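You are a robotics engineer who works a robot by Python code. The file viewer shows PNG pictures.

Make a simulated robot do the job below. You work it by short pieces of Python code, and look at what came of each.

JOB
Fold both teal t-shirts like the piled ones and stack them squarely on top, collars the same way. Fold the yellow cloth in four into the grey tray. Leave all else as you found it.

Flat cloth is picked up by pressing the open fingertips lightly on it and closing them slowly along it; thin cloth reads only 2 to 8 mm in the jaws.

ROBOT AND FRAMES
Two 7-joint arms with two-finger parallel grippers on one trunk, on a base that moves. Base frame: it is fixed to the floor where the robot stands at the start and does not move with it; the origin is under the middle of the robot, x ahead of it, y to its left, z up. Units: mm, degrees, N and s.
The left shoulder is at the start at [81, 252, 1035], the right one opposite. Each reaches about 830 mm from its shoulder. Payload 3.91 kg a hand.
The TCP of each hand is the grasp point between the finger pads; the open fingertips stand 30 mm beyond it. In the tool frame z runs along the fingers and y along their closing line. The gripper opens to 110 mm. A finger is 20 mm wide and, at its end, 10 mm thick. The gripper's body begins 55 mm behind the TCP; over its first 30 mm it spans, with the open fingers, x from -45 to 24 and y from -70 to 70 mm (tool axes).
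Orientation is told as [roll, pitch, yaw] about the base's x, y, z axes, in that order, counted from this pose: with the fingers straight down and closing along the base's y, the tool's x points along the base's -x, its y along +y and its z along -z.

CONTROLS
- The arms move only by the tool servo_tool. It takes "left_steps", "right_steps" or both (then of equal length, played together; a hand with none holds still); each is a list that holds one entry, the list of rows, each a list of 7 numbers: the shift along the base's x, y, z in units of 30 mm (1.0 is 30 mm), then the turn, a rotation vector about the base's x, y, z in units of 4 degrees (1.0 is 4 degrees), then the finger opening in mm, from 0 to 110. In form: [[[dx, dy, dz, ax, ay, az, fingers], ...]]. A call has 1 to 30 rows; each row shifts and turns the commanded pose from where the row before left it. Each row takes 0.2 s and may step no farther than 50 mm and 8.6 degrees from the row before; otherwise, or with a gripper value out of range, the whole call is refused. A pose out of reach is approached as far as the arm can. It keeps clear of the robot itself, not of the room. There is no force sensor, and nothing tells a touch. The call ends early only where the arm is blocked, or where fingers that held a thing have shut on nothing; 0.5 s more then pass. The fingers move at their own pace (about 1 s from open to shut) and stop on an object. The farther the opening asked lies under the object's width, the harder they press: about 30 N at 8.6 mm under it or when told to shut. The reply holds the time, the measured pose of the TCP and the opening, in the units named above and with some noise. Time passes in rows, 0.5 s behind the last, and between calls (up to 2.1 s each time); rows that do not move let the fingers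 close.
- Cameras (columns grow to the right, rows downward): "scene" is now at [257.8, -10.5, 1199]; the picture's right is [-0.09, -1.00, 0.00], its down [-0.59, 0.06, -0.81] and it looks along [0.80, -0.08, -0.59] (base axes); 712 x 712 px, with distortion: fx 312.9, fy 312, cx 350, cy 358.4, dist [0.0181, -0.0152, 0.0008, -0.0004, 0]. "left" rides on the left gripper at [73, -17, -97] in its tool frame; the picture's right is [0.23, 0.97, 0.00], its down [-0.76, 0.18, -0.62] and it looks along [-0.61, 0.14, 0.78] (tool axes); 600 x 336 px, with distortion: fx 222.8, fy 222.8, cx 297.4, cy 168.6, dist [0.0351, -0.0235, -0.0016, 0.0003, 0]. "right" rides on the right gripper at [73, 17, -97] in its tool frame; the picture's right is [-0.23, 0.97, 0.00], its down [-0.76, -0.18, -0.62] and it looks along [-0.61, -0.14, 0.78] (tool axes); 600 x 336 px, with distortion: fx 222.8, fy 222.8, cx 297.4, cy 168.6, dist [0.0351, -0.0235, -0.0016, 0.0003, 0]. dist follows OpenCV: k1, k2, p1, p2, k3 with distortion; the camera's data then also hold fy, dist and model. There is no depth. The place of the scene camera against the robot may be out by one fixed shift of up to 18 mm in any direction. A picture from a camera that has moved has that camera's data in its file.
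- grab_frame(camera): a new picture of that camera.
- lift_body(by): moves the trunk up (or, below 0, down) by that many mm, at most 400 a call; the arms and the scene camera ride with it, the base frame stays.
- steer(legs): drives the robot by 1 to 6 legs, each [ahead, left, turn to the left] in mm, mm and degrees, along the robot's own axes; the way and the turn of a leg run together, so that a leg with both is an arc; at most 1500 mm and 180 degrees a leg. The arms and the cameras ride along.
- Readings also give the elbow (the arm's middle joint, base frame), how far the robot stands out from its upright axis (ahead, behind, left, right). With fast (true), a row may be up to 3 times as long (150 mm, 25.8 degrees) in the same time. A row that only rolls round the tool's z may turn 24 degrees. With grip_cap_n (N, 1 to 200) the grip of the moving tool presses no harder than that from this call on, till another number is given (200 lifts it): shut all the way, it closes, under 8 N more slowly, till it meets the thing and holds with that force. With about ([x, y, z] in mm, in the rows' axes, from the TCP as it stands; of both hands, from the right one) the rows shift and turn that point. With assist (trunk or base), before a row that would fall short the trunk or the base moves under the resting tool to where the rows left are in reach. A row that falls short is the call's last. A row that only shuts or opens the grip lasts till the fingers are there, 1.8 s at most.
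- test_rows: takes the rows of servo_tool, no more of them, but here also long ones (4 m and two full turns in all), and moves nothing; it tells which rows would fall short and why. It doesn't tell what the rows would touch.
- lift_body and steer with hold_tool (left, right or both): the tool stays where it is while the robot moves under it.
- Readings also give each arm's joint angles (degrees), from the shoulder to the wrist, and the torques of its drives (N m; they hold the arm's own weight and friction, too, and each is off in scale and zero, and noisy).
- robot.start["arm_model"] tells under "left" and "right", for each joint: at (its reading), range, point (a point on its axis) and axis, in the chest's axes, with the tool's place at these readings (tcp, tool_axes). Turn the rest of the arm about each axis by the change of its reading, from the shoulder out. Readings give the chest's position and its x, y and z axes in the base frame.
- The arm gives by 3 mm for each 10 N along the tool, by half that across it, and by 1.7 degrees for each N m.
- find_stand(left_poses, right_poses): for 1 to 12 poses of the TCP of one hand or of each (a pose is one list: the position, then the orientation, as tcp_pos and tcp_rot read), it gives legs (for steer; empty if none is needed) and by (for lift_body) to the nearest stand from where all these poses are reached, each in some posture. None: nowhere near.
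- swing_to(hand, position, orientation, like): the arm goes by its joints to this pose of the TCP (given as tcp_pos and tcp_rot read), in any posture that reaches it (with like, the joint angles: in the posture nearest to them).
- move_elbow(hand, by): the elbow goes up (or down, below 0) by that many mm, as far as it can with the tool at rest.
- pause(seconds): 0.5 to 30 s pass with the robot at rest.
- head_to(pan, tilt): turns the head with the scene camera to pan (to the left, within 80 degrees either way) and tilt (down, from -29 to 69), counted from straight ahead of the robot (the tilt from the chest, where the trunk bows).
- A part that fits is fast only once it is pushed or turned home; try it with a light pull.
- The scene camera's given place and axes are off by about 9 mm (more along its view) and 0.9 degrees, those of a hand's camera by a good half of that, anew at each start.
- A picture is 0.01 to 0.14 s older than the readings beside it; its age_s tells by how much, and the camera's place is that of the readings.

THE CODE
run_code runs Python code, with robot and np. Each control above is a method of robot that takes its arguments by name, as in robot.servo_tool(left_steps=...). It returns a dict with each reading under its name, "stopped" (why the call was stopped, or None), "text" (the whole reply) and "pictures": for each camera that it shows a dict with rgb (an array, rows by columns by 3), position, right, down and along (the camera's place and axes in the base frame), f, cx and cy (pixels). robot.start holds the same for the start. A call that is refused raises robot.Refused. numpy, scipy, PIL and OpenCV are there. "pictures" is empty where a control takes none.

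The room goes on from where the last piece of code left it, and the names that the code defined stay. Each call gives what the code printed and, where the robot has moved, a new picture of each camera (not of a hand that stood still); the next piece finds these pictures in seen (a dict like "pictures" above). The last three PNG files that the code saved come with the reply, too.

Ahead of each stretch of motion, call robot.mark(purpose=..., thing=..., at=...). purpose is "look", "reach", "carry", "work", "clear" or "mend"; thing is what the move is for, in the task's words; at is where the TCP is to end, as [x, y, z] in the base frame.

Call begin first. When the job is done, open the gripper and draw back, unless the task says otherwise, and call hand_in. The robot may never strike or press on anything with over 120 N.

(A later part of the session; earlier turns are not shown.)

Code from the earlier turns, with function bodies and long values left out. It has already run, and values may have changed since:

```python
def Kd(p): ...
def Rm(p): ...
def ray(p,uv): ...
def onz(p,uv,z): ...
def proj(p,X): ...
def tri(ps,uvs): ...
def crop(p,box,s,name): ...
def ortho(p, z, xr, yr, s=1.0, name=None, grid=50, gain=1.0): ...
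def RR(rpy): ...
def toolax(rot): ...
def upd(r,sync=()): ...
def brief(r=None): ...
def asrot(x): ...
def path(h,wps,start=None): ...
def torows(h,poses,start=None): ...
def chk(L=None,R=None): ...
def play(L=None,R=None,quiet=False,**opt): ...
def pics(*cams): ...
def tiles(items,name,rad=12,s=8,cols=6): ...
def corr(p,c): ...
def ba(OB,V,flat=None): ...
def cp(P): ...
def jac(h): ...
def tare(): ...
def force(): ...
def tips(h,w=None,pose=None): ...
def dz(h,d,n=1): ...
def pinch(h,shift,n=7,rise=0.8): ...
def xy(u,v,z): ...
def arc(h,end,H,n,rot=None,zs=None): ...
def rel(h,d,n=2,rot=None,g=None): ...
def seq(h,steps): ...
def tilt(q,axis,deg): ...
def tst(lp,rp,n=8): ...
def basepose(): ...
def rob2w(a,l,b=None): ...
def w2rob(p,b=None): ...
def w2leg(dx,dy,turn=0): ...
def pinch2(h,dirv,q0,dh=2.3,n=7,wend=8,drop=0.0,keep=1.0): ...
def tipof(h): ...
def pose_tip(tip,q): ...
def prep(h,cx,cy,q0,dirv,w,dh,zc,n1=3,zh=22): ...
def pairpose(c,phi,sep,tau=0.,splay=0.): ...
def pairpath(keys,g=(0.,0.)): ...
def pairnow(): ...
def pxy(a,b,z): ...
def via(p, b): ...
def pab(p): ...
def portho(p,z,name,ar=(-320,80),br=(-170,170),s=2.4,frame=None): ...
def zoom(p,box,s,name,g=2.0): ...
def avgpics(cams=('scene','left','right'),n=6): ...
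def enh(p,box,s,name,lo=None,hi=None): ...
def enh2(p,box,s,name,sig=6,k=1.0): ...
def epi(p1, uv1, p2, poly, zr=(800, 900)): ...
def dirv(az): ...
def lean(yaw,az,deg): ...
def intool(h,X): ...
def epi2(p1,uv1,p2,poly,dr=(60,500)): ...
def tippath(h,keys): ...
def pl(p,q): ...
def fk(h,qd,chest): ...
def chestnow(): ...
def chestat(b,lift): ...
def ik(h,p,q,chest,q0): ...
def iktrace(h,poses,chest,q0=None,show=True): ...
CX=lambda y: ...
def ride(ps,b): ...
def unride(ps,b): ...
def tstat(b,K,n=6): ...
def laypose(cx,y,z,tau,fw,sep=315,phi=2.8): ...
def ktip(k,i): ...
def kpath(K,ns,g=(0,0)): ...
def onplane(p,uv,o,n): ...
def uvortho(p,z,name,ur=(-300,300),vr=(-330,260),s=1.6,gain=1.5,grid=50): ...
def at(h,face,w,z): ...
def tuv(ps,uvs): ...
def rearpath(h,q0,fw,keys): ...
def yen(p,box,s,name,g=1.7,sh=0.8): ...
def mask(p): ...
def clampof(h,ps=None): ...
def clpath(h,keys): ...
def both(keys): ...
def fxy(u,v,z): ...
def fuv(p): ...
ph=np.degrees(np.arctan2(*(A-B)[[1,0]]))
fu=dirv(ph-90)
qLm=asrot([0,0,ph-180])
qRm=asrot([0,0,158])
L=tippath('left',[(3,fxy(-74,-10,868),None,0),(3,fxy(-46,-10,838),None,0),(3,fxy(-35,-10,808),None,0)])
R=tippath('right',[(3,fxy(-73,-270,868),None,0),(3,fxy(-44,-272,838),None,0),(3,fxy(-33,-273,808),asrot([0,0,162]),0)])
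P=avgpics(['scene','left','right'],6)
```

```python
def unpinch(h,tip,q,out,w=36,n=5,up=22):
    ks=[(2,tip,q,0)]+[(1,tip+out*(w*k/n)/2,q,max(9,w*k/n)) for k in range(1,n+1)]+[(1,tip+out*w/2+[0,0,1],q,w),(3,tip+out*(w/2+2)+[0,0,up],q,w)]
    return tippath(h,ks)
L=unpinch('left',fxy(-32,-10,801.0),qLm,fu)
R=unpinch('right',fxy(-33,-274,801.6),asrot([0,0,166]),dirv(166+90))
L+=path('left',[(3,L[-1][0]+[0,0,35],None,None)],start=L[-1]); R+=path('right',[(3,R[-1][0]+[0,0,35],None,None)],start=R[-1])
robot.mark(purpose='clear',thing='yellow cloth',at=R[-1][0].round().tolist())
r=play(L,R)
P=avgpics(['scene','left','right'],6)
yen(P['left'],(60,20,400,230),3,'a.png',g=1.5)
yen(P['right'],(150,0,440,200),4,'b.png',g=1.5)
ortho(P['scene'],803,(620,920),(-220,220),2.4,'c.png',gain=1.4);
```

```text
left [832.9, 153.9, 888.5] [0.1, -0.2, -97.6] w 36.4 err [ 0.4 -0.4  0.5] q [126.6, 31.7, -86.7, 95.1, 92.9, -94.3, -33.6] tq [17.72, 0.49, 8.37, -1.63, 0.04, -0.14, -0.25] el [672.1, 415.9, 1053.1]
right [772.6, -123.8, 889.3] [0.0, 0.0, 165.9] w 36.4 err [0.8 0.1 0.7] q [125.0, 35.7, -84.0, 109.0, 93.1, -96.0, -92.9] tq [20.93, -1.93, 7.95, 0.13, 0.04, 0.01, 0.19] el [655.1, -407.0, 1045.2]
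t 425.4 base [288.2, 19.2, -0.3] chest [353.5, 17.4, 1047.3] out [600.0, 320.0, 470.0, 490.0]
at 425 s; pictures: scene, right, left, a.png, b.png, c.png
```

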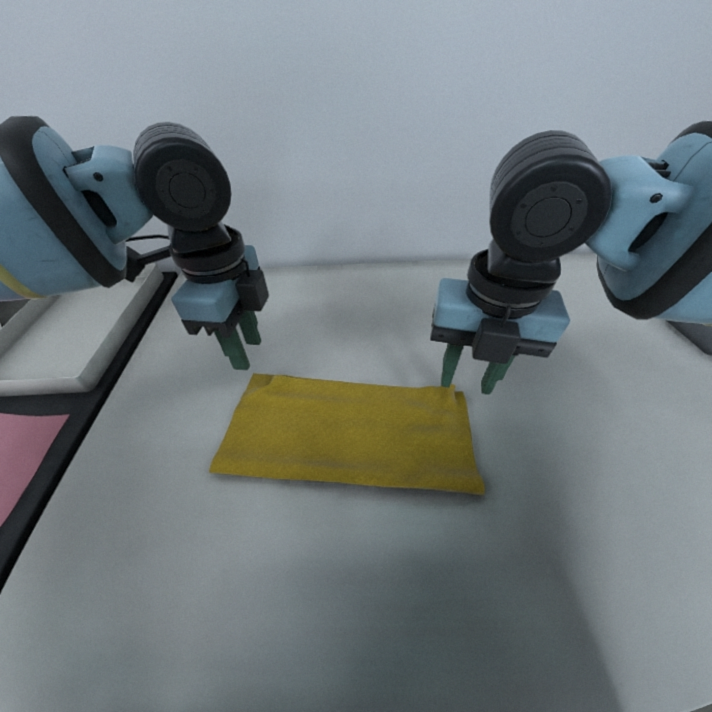

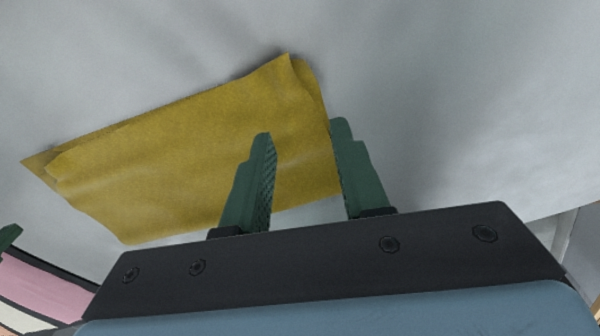

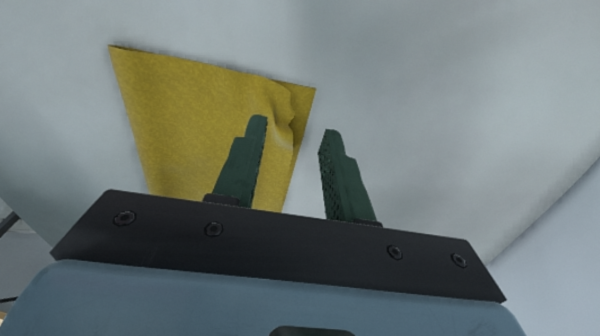

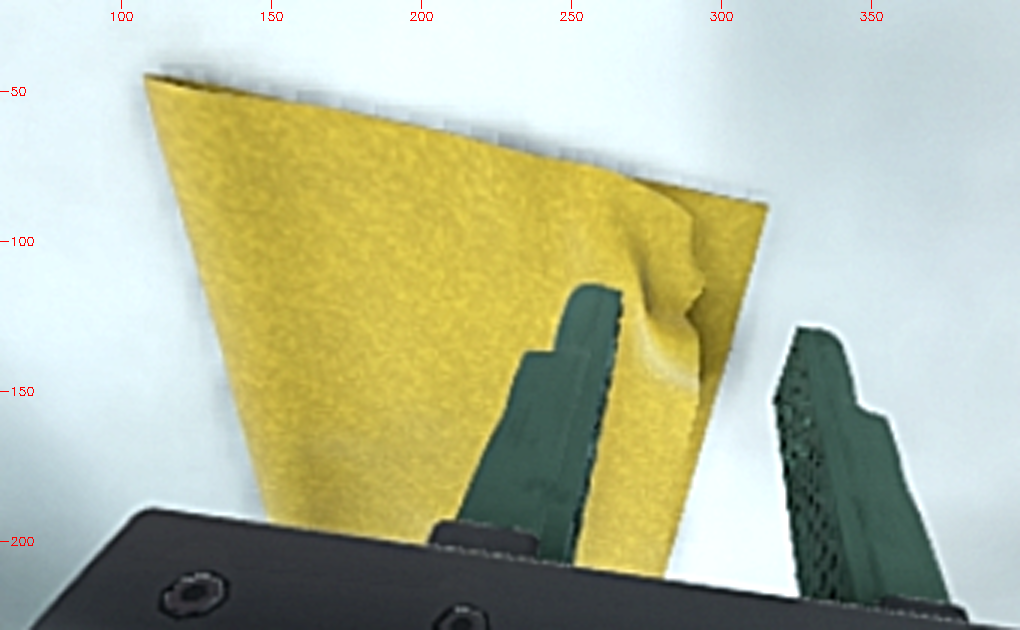

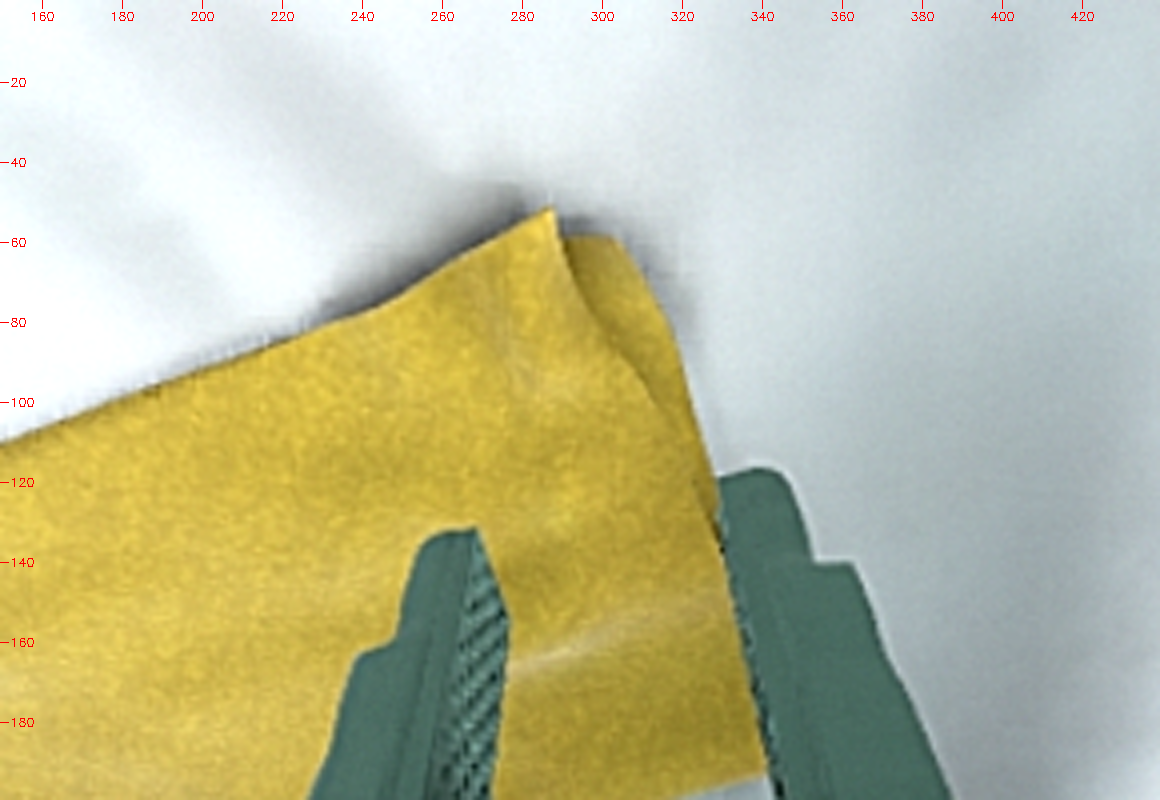

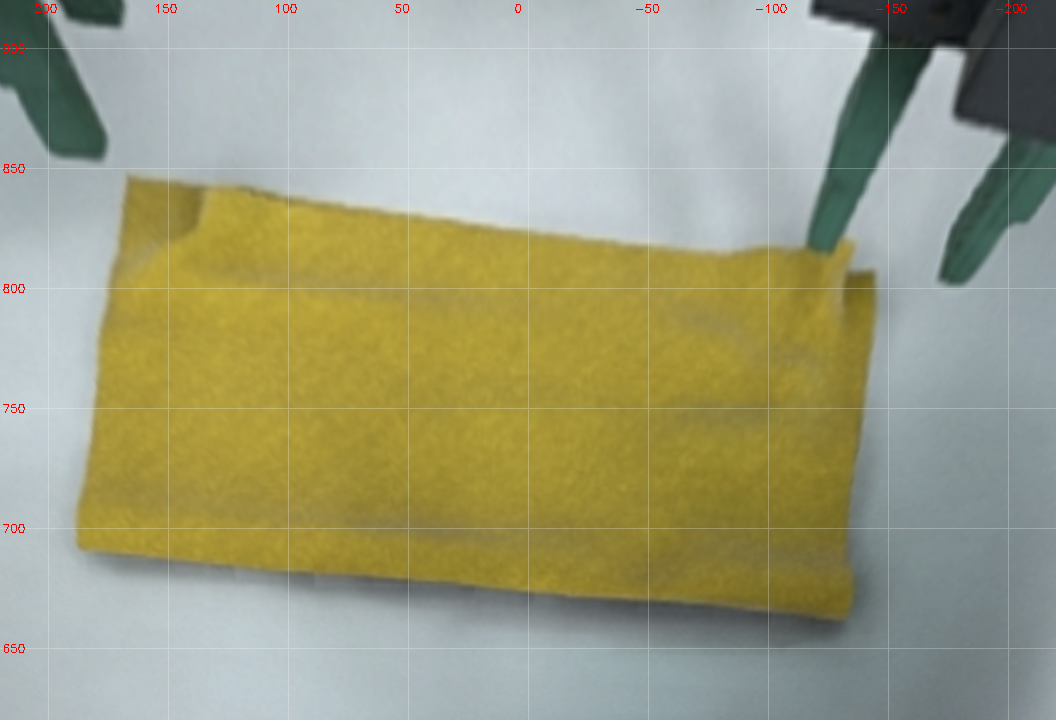

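```python
P=avgpics(['scene','left','right'],12)
yen(P['left'],(245,65,335,170),10,'a.png',g=1.4,sh=1.2)
yen(P['right'],(10,125,110,205),11,'b.png',g=1.6,sh=1.2)
yen(P['scene'],(235,360,305,410),15,'c.png',g=1.6,sh=1.2)
pts=onz(P['left'],[(108,44),(270,80),(289,92),(290,108),(294,116),(288,125),(292,148),(290,180),(316,88)],805)
print([fuv(x).tolist() for x in pts])
```

```text
[[-152.7, 2.8, 805.0], [-34.8, 3.8, 805.0], [-18.1, -2.3, 805.0], [-14.5, -15.7, 805.0], [-9.5, -22.3, 805.0], [-13.0, -32.1, 805.0], [-4.3, -56.0, 805.0], [2.2, -98.0, 805.0], [2.9, 5.7, 805.0]]
at 425 s; pictures: a.png, b.png, c.png
```

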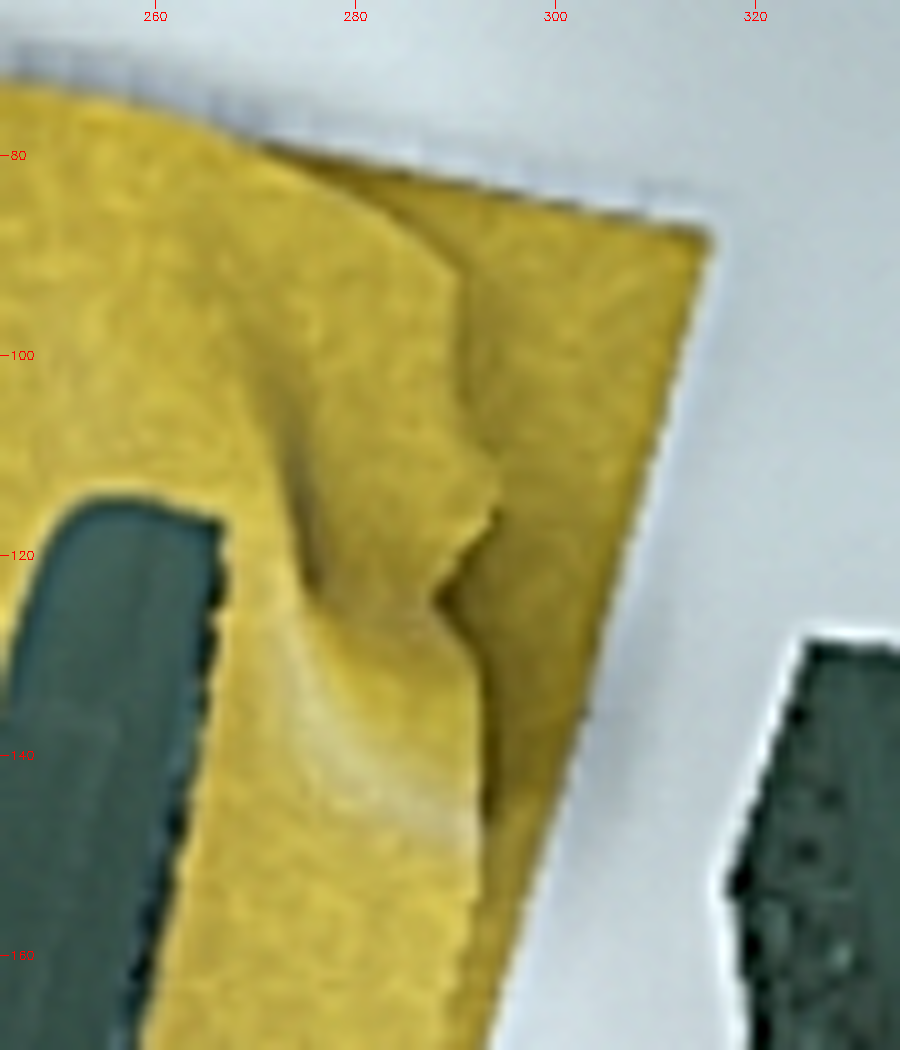

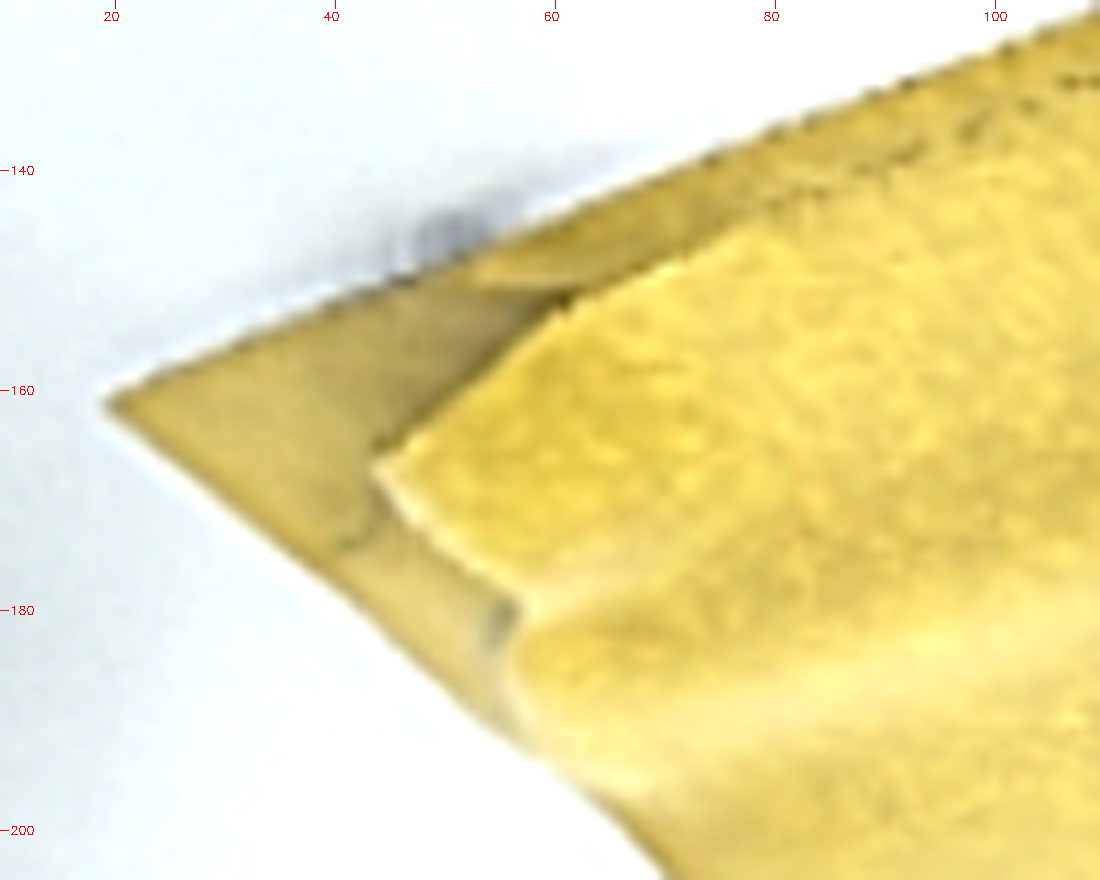

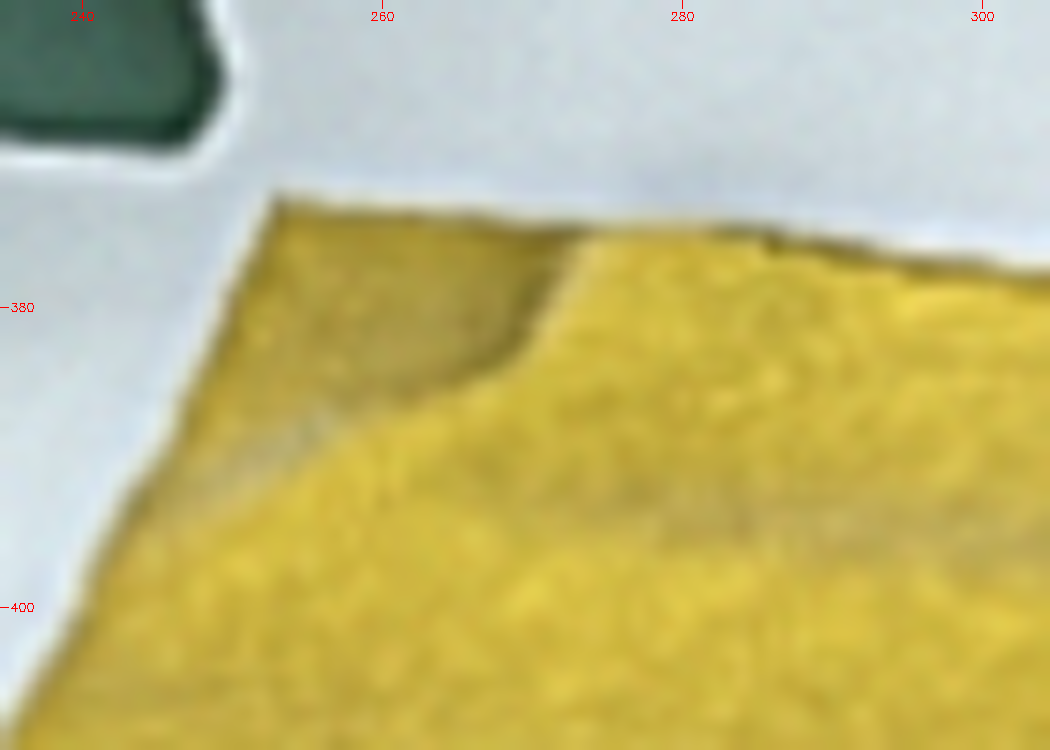

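```python
az=ph-90+62; o=dirv(az); qs=asrot([0,0,az-90])
pad=fxy(-21,-19,0); w0=44
c0=pad-o*w0/2
ks=[(5,c0+[0,0,826],qs,w0),(3,c0+[0,0,800.2],qs,w0)]
for k in range(1,6): ks.append((1,c0+o*(26*k/5)/2+[0,0,800.2],qs,w0+26*k/5))
ks+=[(1,c0+o*13+[0,0,800.6],qs,w0+26),(4,c0+o*13+[0,0,850],qs,w0+26)]
L=tippath('left',ks); chk(L)
robot.mark(purpose='mend',thing='yellow cloth',at=L[-1][0].round().tolist())
r=play(L)
P=avgpics(['scene','left','right'],6)
yen(P['left'],(160,20,420,230),4,'a.png',g=1.5)
ortho(P['scene'],803,(620,920),(-220,220),2.4,'c.png',gain=1.4);
```

```text
left 18 max step 19.8 max turn 12.4
every row is in reach
Traceback (most recent call last):
  File "code221", line 9, in <module>
    r=play(L)
  File "code8", line 56, in play
    r=robot.servo_tool(**kw,**opt)
Refused: row 1 steps farther than a row can; nothing moved
at 425 s; pictures: scene
```

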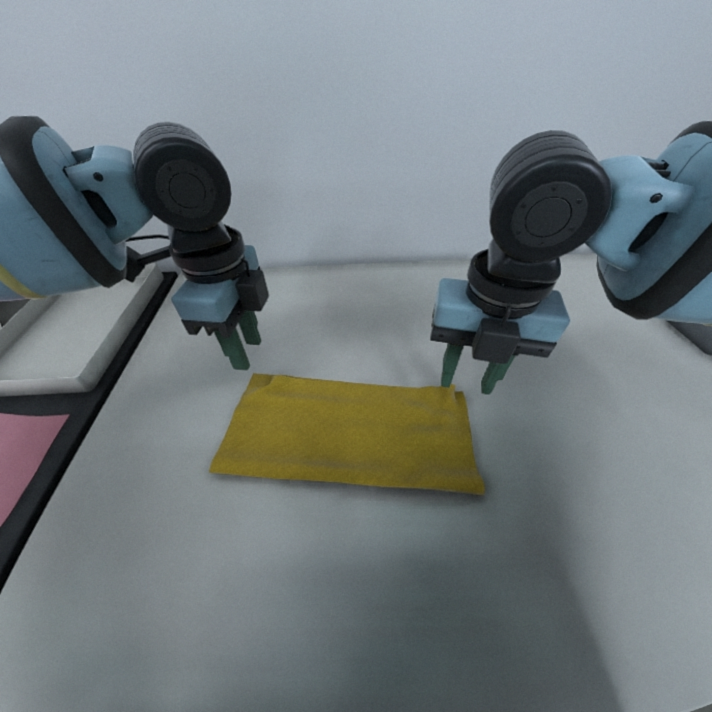

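```python
ks[0]=(8,)+ks[0][1:]
L=tippath('left',ks)
robot.mark(purpose='mend',thing='yellow cloth',at=L[-1][0].round().tolist())
r=play(L)
P=avgpics(['scene','left','right'],6)
yen(P['left'],(160,20,420,230),4,'a.png',g=1.5)
ortho(P['scene'],803,(620,920),(-220,220),2.4,'c.png',gain=1.4);
```

```text
left [817.4, 138.6, 880.5] [0.0, -0.2, -35.7] w 70.1 err [ 0.3 -0.7  0.5] q [126.6, 30.9, -87.9, 98.3, 92.8, -93.0, 32.2] tq [17.51, -0.03, 8.5, -1.42, -0.04, -0.2, -0.28] el [674.0, 411.9, 1052.1]
right [772.6, -123.7, 889.2] [0.0, 0.0, 166.0] w 36.4 err [0.8 0.2 0.6] q [125.0, 35.7, -83.9, 109.0, 93.1, -96.1, -92.9] tq [21.19, -1.34, 8.06, 0.28, 0.09, -0.02, 0.22] el [655.1, -407.0, 1045.2]
t 430.1 base [288.2, 19.2, -0.3] chest [353.6, 17.4, 1047.1] out [580.0, 320.0, 460.0, 490.0]
at 430 s; pictures: scene, left, a.png, c.png
```

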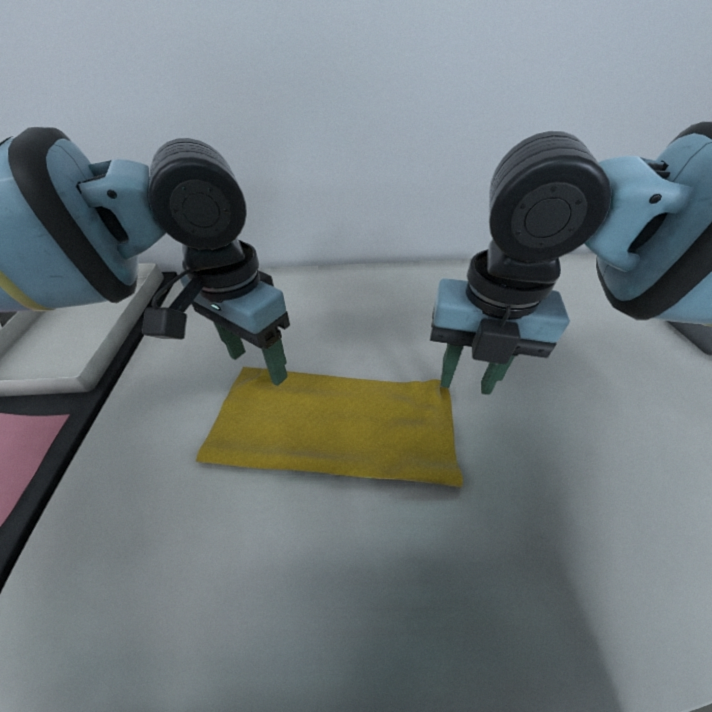

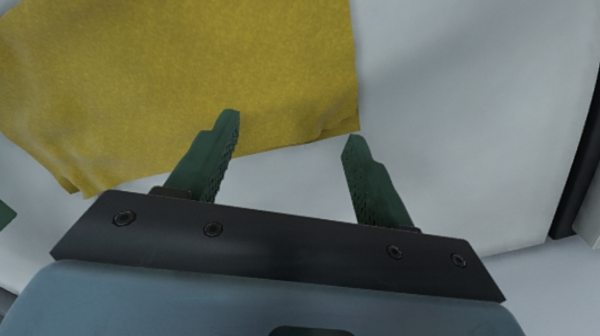

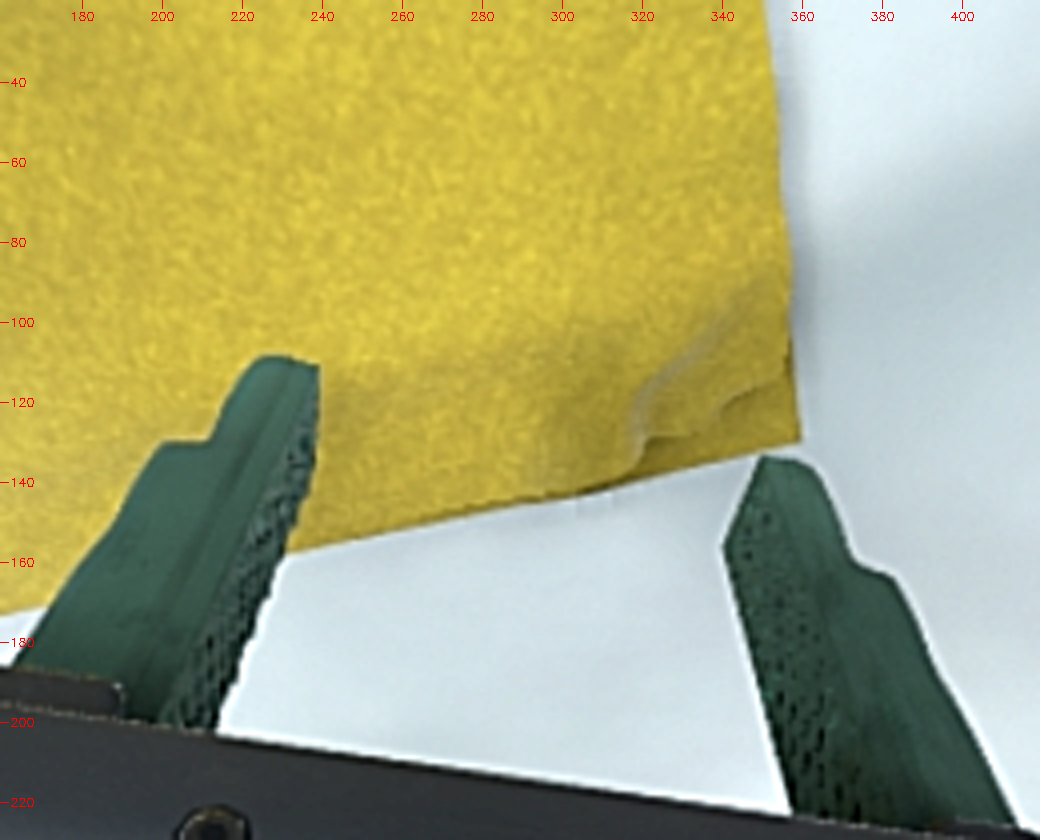

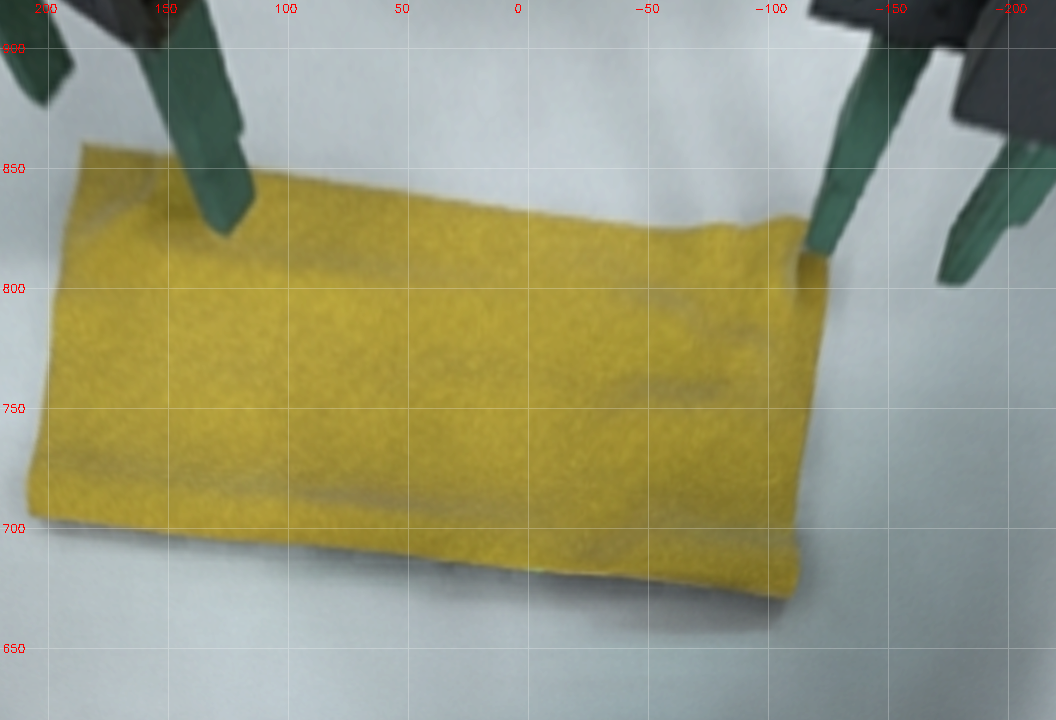

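```python
P=avgpics(['scene','left','right'],6)
yen(P['right'],(0,0,440,260),2.6,'b.png',g=1.5)
print(onz(P['left'],[(360,130),(230,158),(351,5)],801).round(1))
print(onz(P['scene'],[(243,367.5),(196,460),(462,486),(452,390)],804).round(1))
ortho(P['right'],803,(640,880),(-170,30),4.5,'c.png',gain=1.5,grid=20);
```

```text
[[863.1 183.9 801. ]
 [843.2  57.5 801. ]
 [770.8 199.1 801. ]]
[[ 856.8  184.   804. ]
 [ 706.2  207.   804. ]
 [ 671.  -109.7  804. ]
 [ 808.  -129.6  804. ]]
at 430 s; pictures: b.png, c.png
```

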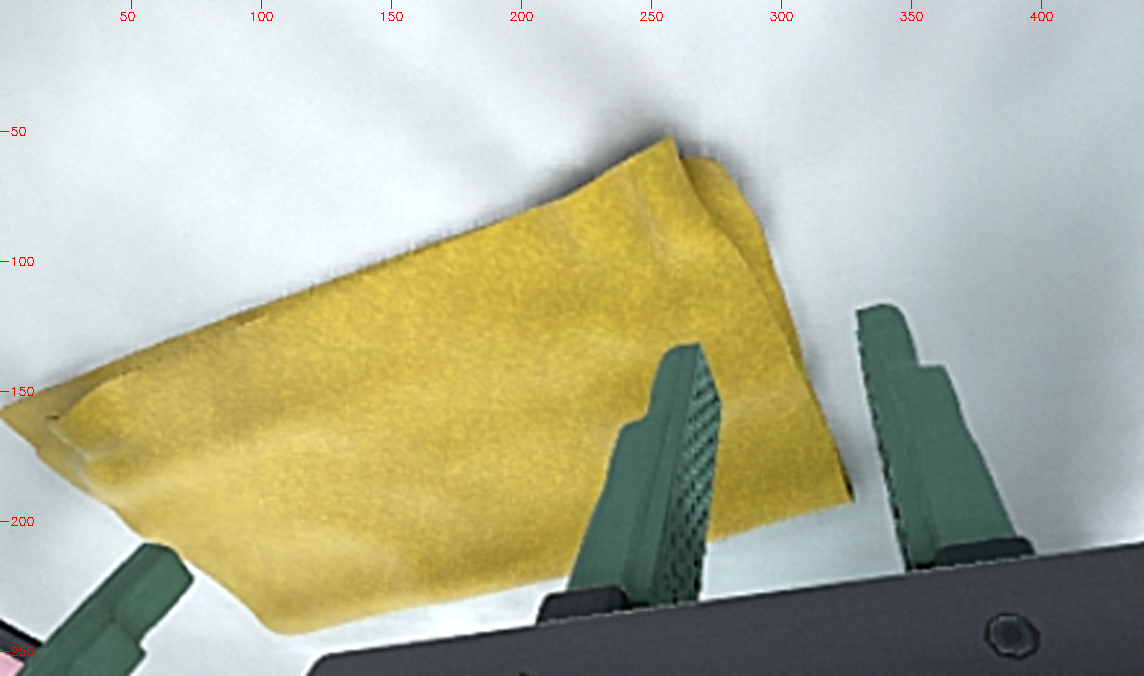

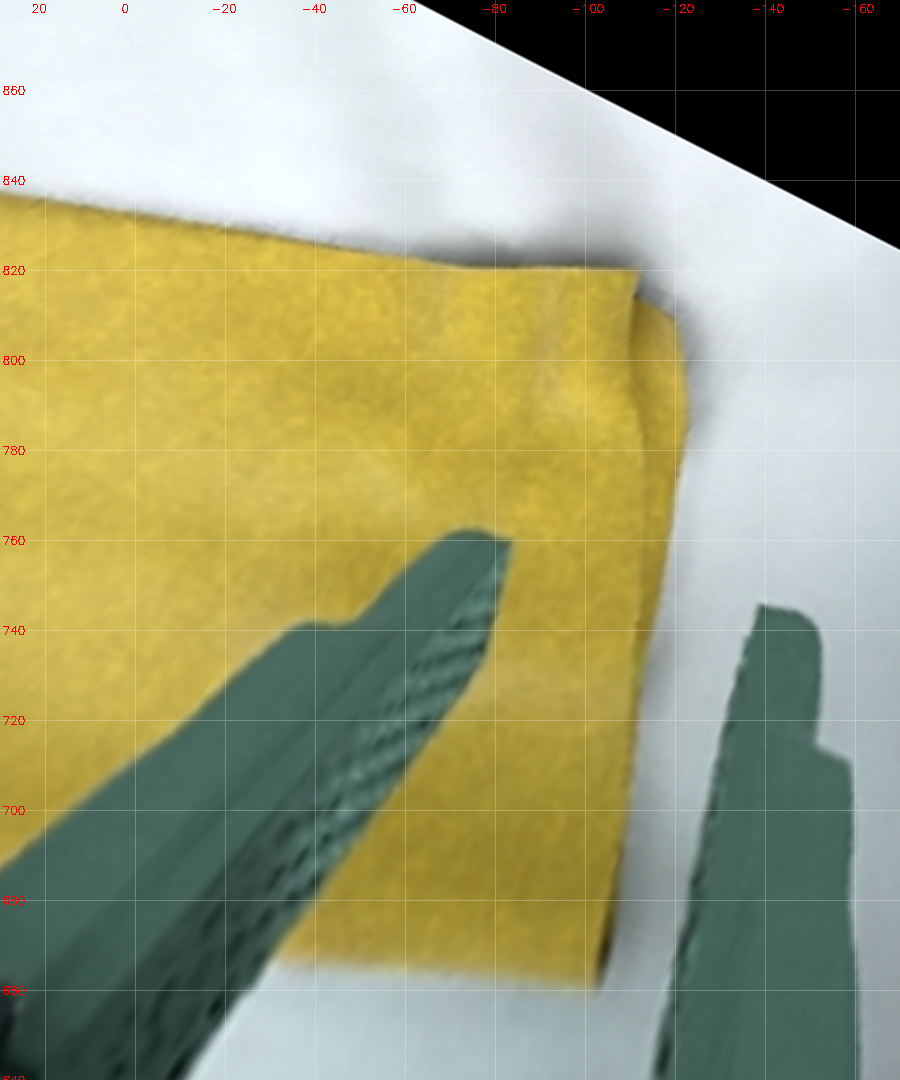

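```python
ph=81.1; FO=np.array([863,184,0.]); fd=dirv(ph); fu=dirv(ph-90)
qL0=asrot([0,0,ph-90]); qR0=asrot([0,0,ph+90])
uR,uL=-20,-131
def PP(v,z,tau=0,sp=0): return pairpose(fxy((uR+uL)/2,v,z),ph+90,uR-uL,tau,sp)
for tau in(0,8):
  for sp in(0,3):
    Ks=[PP(-288,850,0,sp),PP(-288,799,0,sp),PP(-160,905,tau/2,sp),PP(-45,805,tau,sp),PP(-20,805,tau,sp)]
    print(tau,sp); tst([k[0]+(6,) for k in Ks],[k[1]+(6,) for k in Ks])
print(toolax(PP(-288,850,0,3)[0][1]).round(2))
```

```text
0 0
right hand would fall short: row 26, 27, 28, 29, 30 (row 26: the arm would meet the robot's body; short by 4.0 mm and 0.0 degrees; no clear posture reaches the last pose from here; it does with the base 0.0 mm ahead and 100.0 to the left; with assist the robot looks for a place from which the rows are in reach)
0 3
right hand would fall short: row 24, 25, 26, 27, 28, 29, 30 (row 24: the arm would meet the robot's body; short by 5.0 mm and 0.0 degrees; no clear posture reaches the last pose from here; it does with the base 0.0 mm ahead and 100.0 to the left; with assist the robot looks for a place from which the rows are in reach)
8 0
every row is in reach
8 3
every row is in reach
[[-0.99  0.15  0.05]
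 [ 0.15  0.99 -0.01]
 [-0.05 -0.   -1.  ]]
at 430 s; pictures: scene
```

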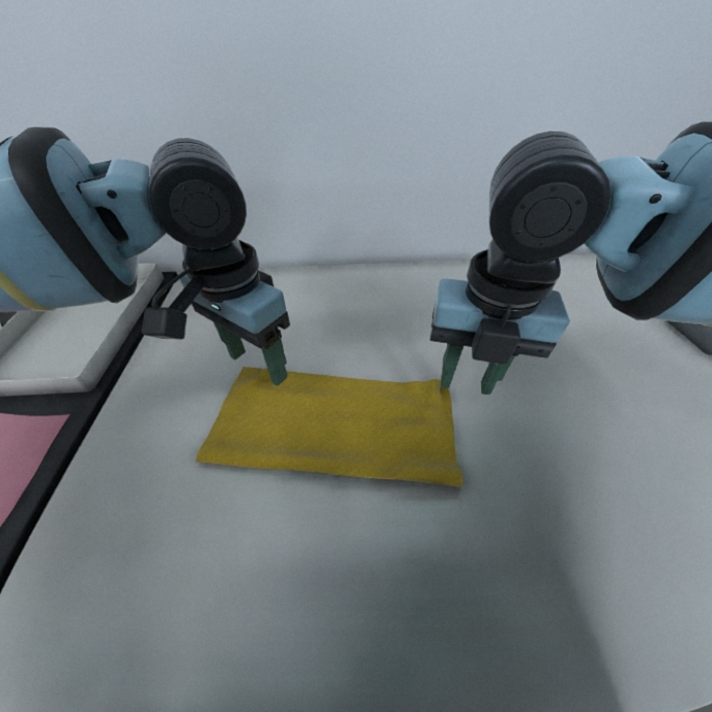

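```python
wR,wL=28,33
cR=fxy(uR,-270-wR/2,832); cL=fxy(uL,-273-wL/2,836)
R=tippath('right',[(6,cR+[0,0,14],qR0,wR),(5,cR,qR0,wR)])
L=tippath('left',[(6,fxy(-122,-140,868),asrot([0,0,-18]),48),(5,cL,qL0,wL)])
chk(L,R)
robot.mark(purpose='reach',thing='yellow cloth',at=R[-1][0].round().tolist())
r=play(L,R)
P=avgpics(['scene','left','right'],5)
ortho(P['right'],803,(740,860),(-160,-30),7,'a.png',gain=1.6,grid=10);
ortho(P['left'],805,(640,760),(-150,-20),7,'b.png',gain=1.6,grid=10);
print(cR,cL)
```

```text
left 11 max step 37.5 max turn 2.92
right 11 max step 10.5 max turn 0.84
every row is in reach
left [689.4, -82.1, 866.4] [0.1, 0.1, -8.8] w 33.1 err [ 0.6 -0.4  0.4] q [127.0, -1.9, -89.8, 95.7, 93.4, -89.9, 89.3] tq [16.23, -0.22, 8.39, -1.47, 0.02, 0.03, -0.21] el [703.0, 226.1, 1056.0]
right [800.5, -93.2, 862.4] [0.1, 0.2, 171.1] w 27.4 err [1.2 0.3 0.4] q [122.3, 29.2, -85.5, 100.9, 89.3, -94.0, -99.9] tq [22.26, -0.94, 8.07, 1.07, -0.01, 0.08, 0.19] el [672.9, -372.9, 1032.1]
t 432.7 base [288.2, 19.2, -0.3] chest [353.7, 17.6, 1047.6] out [610.0, 320.0, 310.0, 450.0]
[799.30305298 -93.48639415 832.        ] [688.78860075 -81.74732054 836.        ]
at 433 s; pictures: scene, right, left, a.png, b.png
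```

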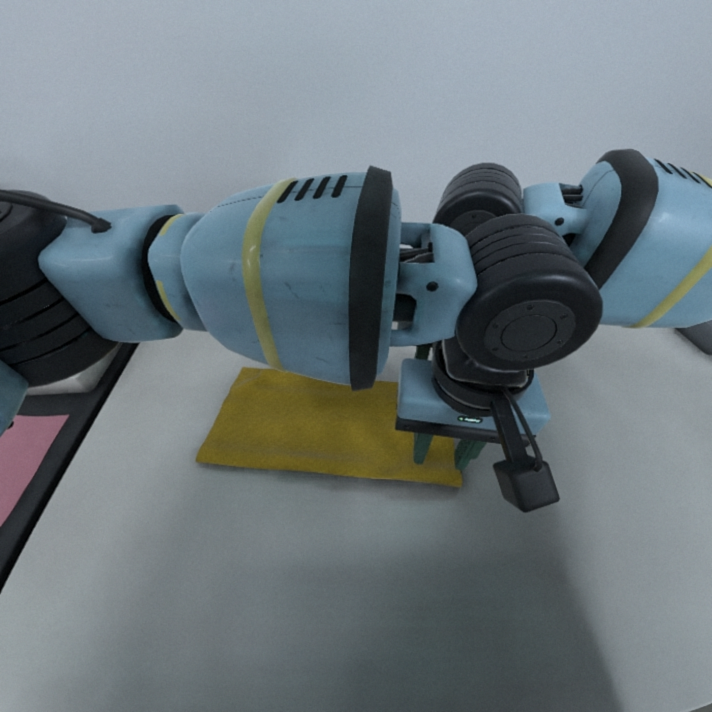

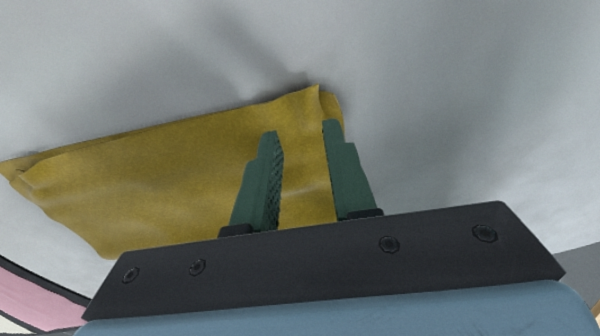

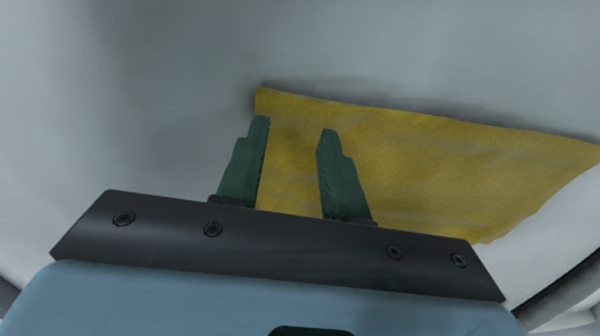

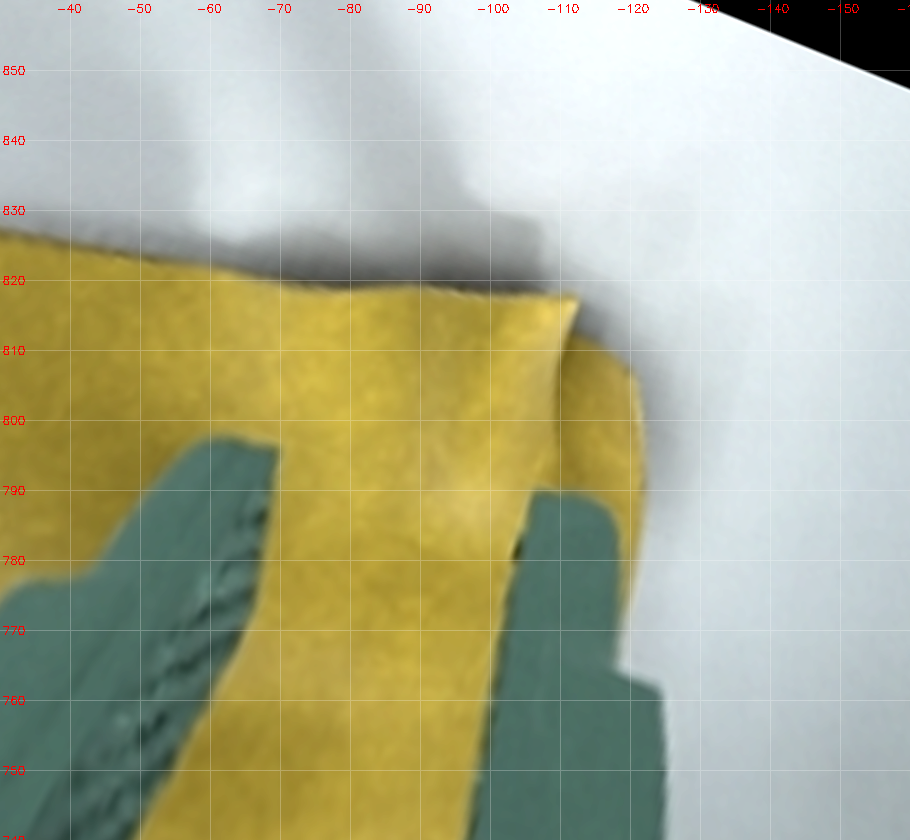

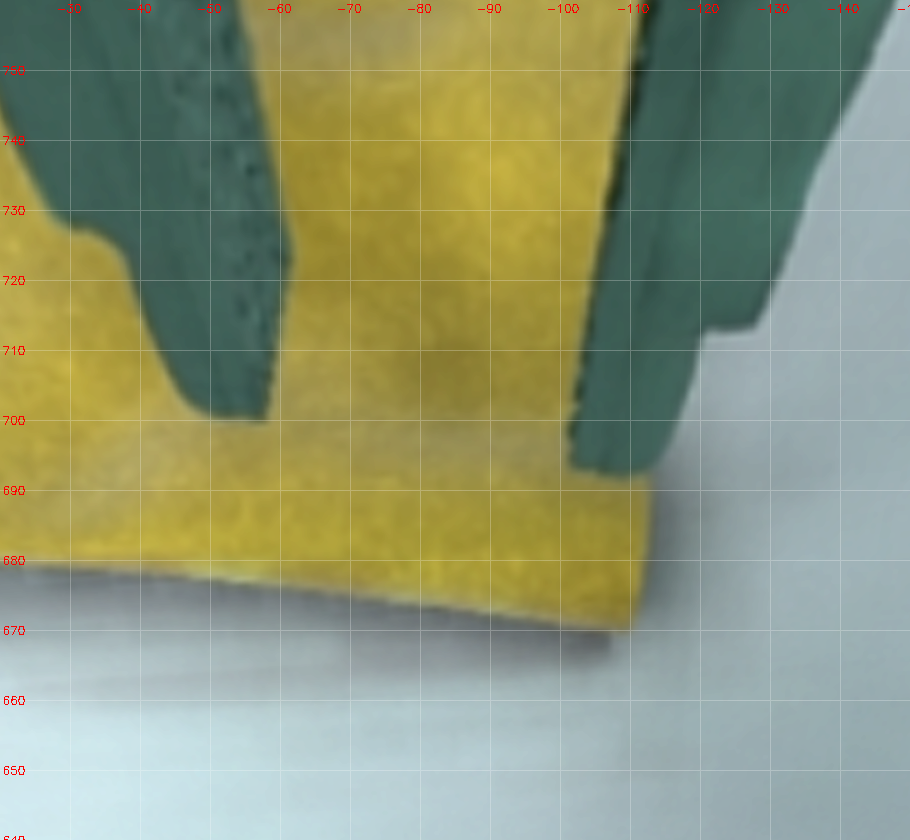

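```python
cR2=cR+3*fd; cL2=cL-3*fd
R=prep('right',cR2[0],cR2[1],qR0,fd,wR,0.8,829.4,n1=2,zh=14)
L=prep('left',cL2[0],cL2[1],qL0,fd,wL,0.8,829.4,n1=2,zh=16)
robot.mark(purpose='reach',thing='yellow cloth',at=R[-1][0].round().tolist())
r=play(L,R)
if not r['stopped']:
    R=pinch2('right',fd,qR0,dh=0.8,n=6,wend=9,drop=-0.3); L=pinch2('left',fd,qL0,dh=0.8,n=6,wend=9,drop=-0.3)
    r=play(L,R)
P=avgpics(['scene','left','right'],4)
yen(P['right'],(180,50,420,210),4.5,'a.png',g=1.6); yen(P['left'],(180,50,420,210),4.5,'b.png',g=1.6)
print(fuv(tipof('left')),fuv(tipof('right')))
```

```text
left [688.4, -86.0, 831.7] [0.8, -0.2, -8.8] w 32.9 err [ 0.2 -0.7  2.3] q [124.0, -3.0, -92.8, 94.9, 89.8, -87.9, 89.5] tq [14.36, -0.12, 6.74, -1.08, -0.01, -0.06, -0.26] el [703.1, 219.0, 1036.8]
right [800.5, -90.8, 831.9] [-1.3, 0.1, 171.0] w 27.4 err [0.8 0.3 2.5] q [118.9, 29.6, -86.4, 101.1, 86.3, -90.7, -100.2] tq [20.8, -1.94, 6.96, 0.65, 0.12, 0.03, 0.18] el [671.0, -375.0, 1013.0]
t 434.1 base [288.2, 19.2, -0.3] chest [353.2, 17.6, 1047.7] out [610.0, 320.0, 310.0, 450.0]
left [690.6, -74.9, 831.6] [2.4, -0.3, -8.7] w 2.3 err [ 0.6 -0.8  1.9] q [124.4, -2.0, -93.2, 95.8, 90.0, -89.1, 89.6] tq [14.49, -0.14, 6.91, -0.65, 0.1, -0.17, -0.26] el [703.0, 225.1, 1038.8]
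right [801.4, -82.5, 831.9] [-2.4, 0.3, 171.1] w 2.8 err [ 0.4 -0.1  2.2] q [118.6, 28.8, -86.0, 100.7, 85.9, -90.0, -99.8] tq [20.66, -1.17, 6.78, 0.96, 0.05, -0.01, 0.18] el [673.0, -370.8, 1010.8]
t 440.8 base [288.2, 19.2, -0.3] chest [353.2, 17.6, 1047.6] out [610.0, 320.0, 310.0, 450.0]
[-131.  -280.5  799.7] [ -20.  -271.5  799.7]
at 441 s; pictures: scene, right, left, a.png, b.png
```

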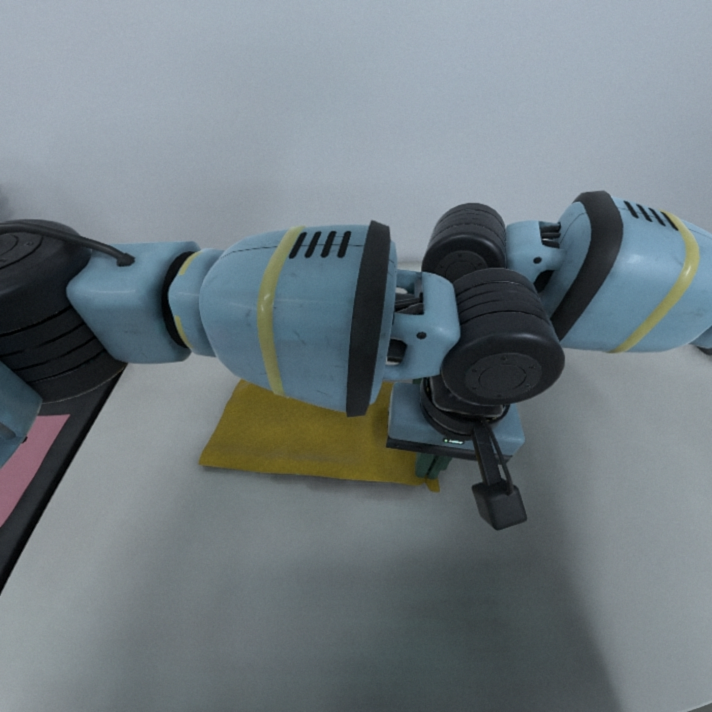

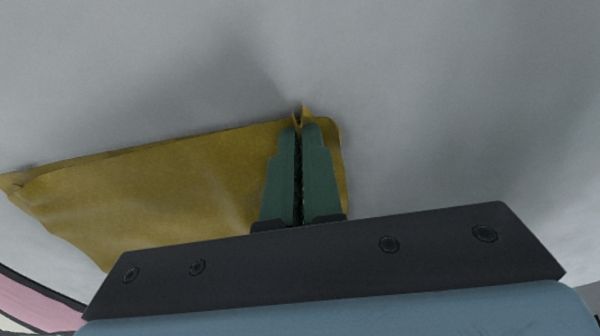

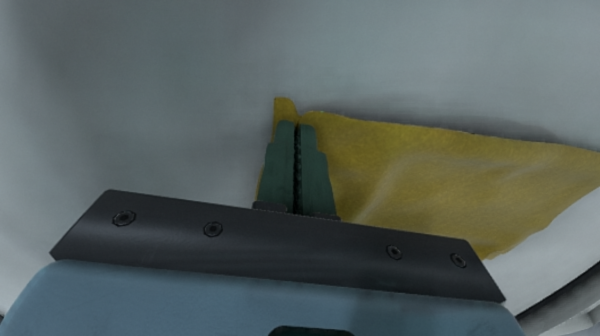

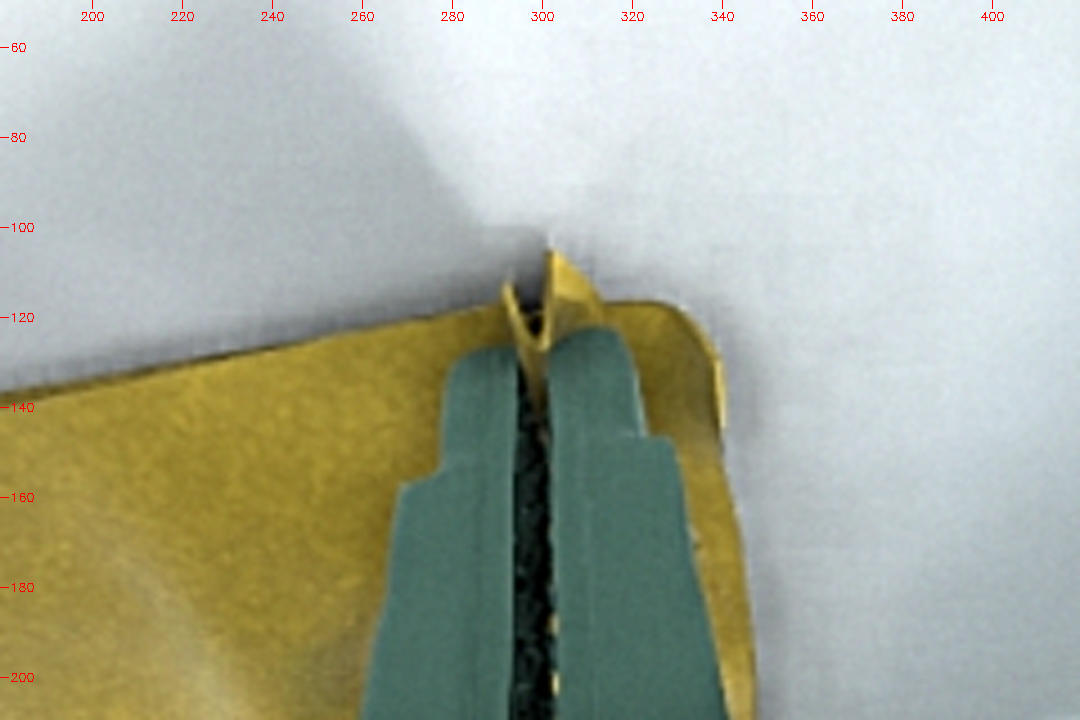

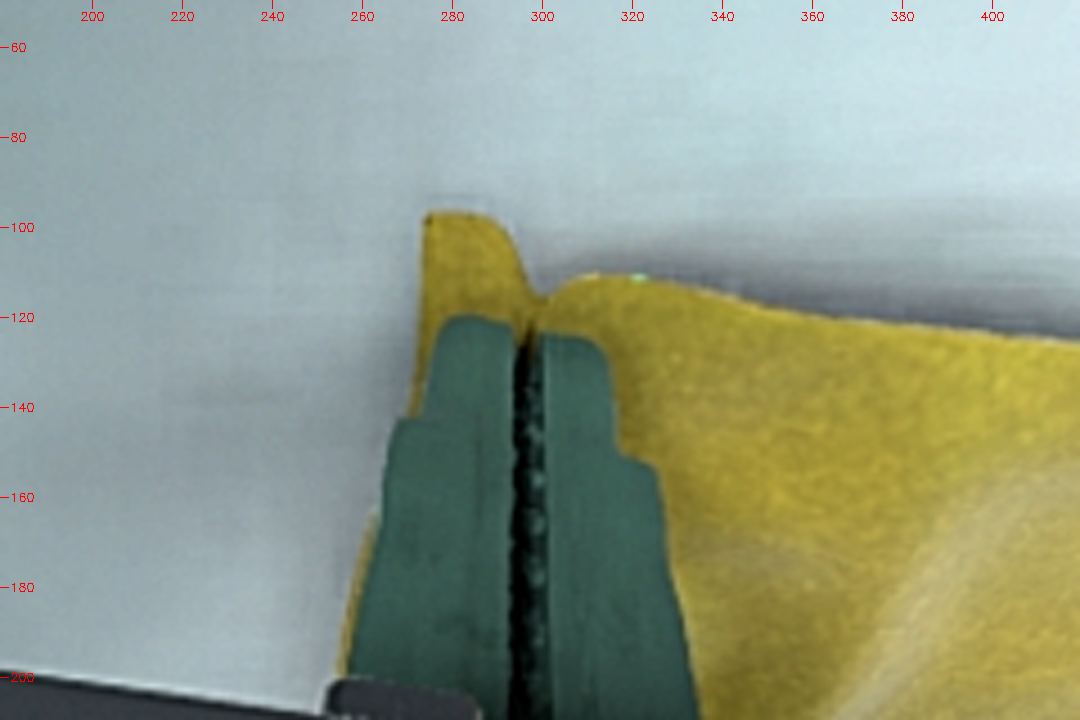

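```python
L=tippath('left',[(4,fxy(uL,-270,836),qL0,0)]); R=tippath('right',[(4,fxy(uR,-262,836),qR0,0)])
robot.mark(purpose='work',thing='yellow cloth',at=pose_tip(fxy(uR,-45,805),qR0).round().tolist())
r=play(L,R)
P=avgpics(['scene','left','right'],4)
yen(P['right'],(140,20,420,210),4,'a.png',g=1.6); yen(P['left'],(180,20,460,210),4,'b.png',g=1.6)
```

```text
left [693.0, -62.5, 866.1] [0.1, -0.2, -8.7] w 2.2 err [ 1.2 -0.   0.1] q [127.3, 1.5, -90.2, 99.1, 93.3, -89.4, 89.2] tq [16.92, 0.16, 8.35, -1.48, 0.11, -0.21, -0.19] el [705.0, 245.9, 1057.9]
right [803.1, -71.6, 866.8] [-0.2, 0.0, 171.1] w 2.8 err [0.4 0.2 0.8] q [122.7, 25.7, -85.3, 98.3, 89.7, -94.1, -98.9] tq [22.52, -1.4, 8.18, 0.41, 0.08, 0.03, 0.18] el [680.1, -355.0, 1034.0]
t 442.1 base [288.2, 19.2, -0.3] chest [353.7, 17.5, 1048.1] out [610.0, 320.0, 310.0, 430.0]
at 442 s; pictures: scene, right, left, a.png, b.png
```

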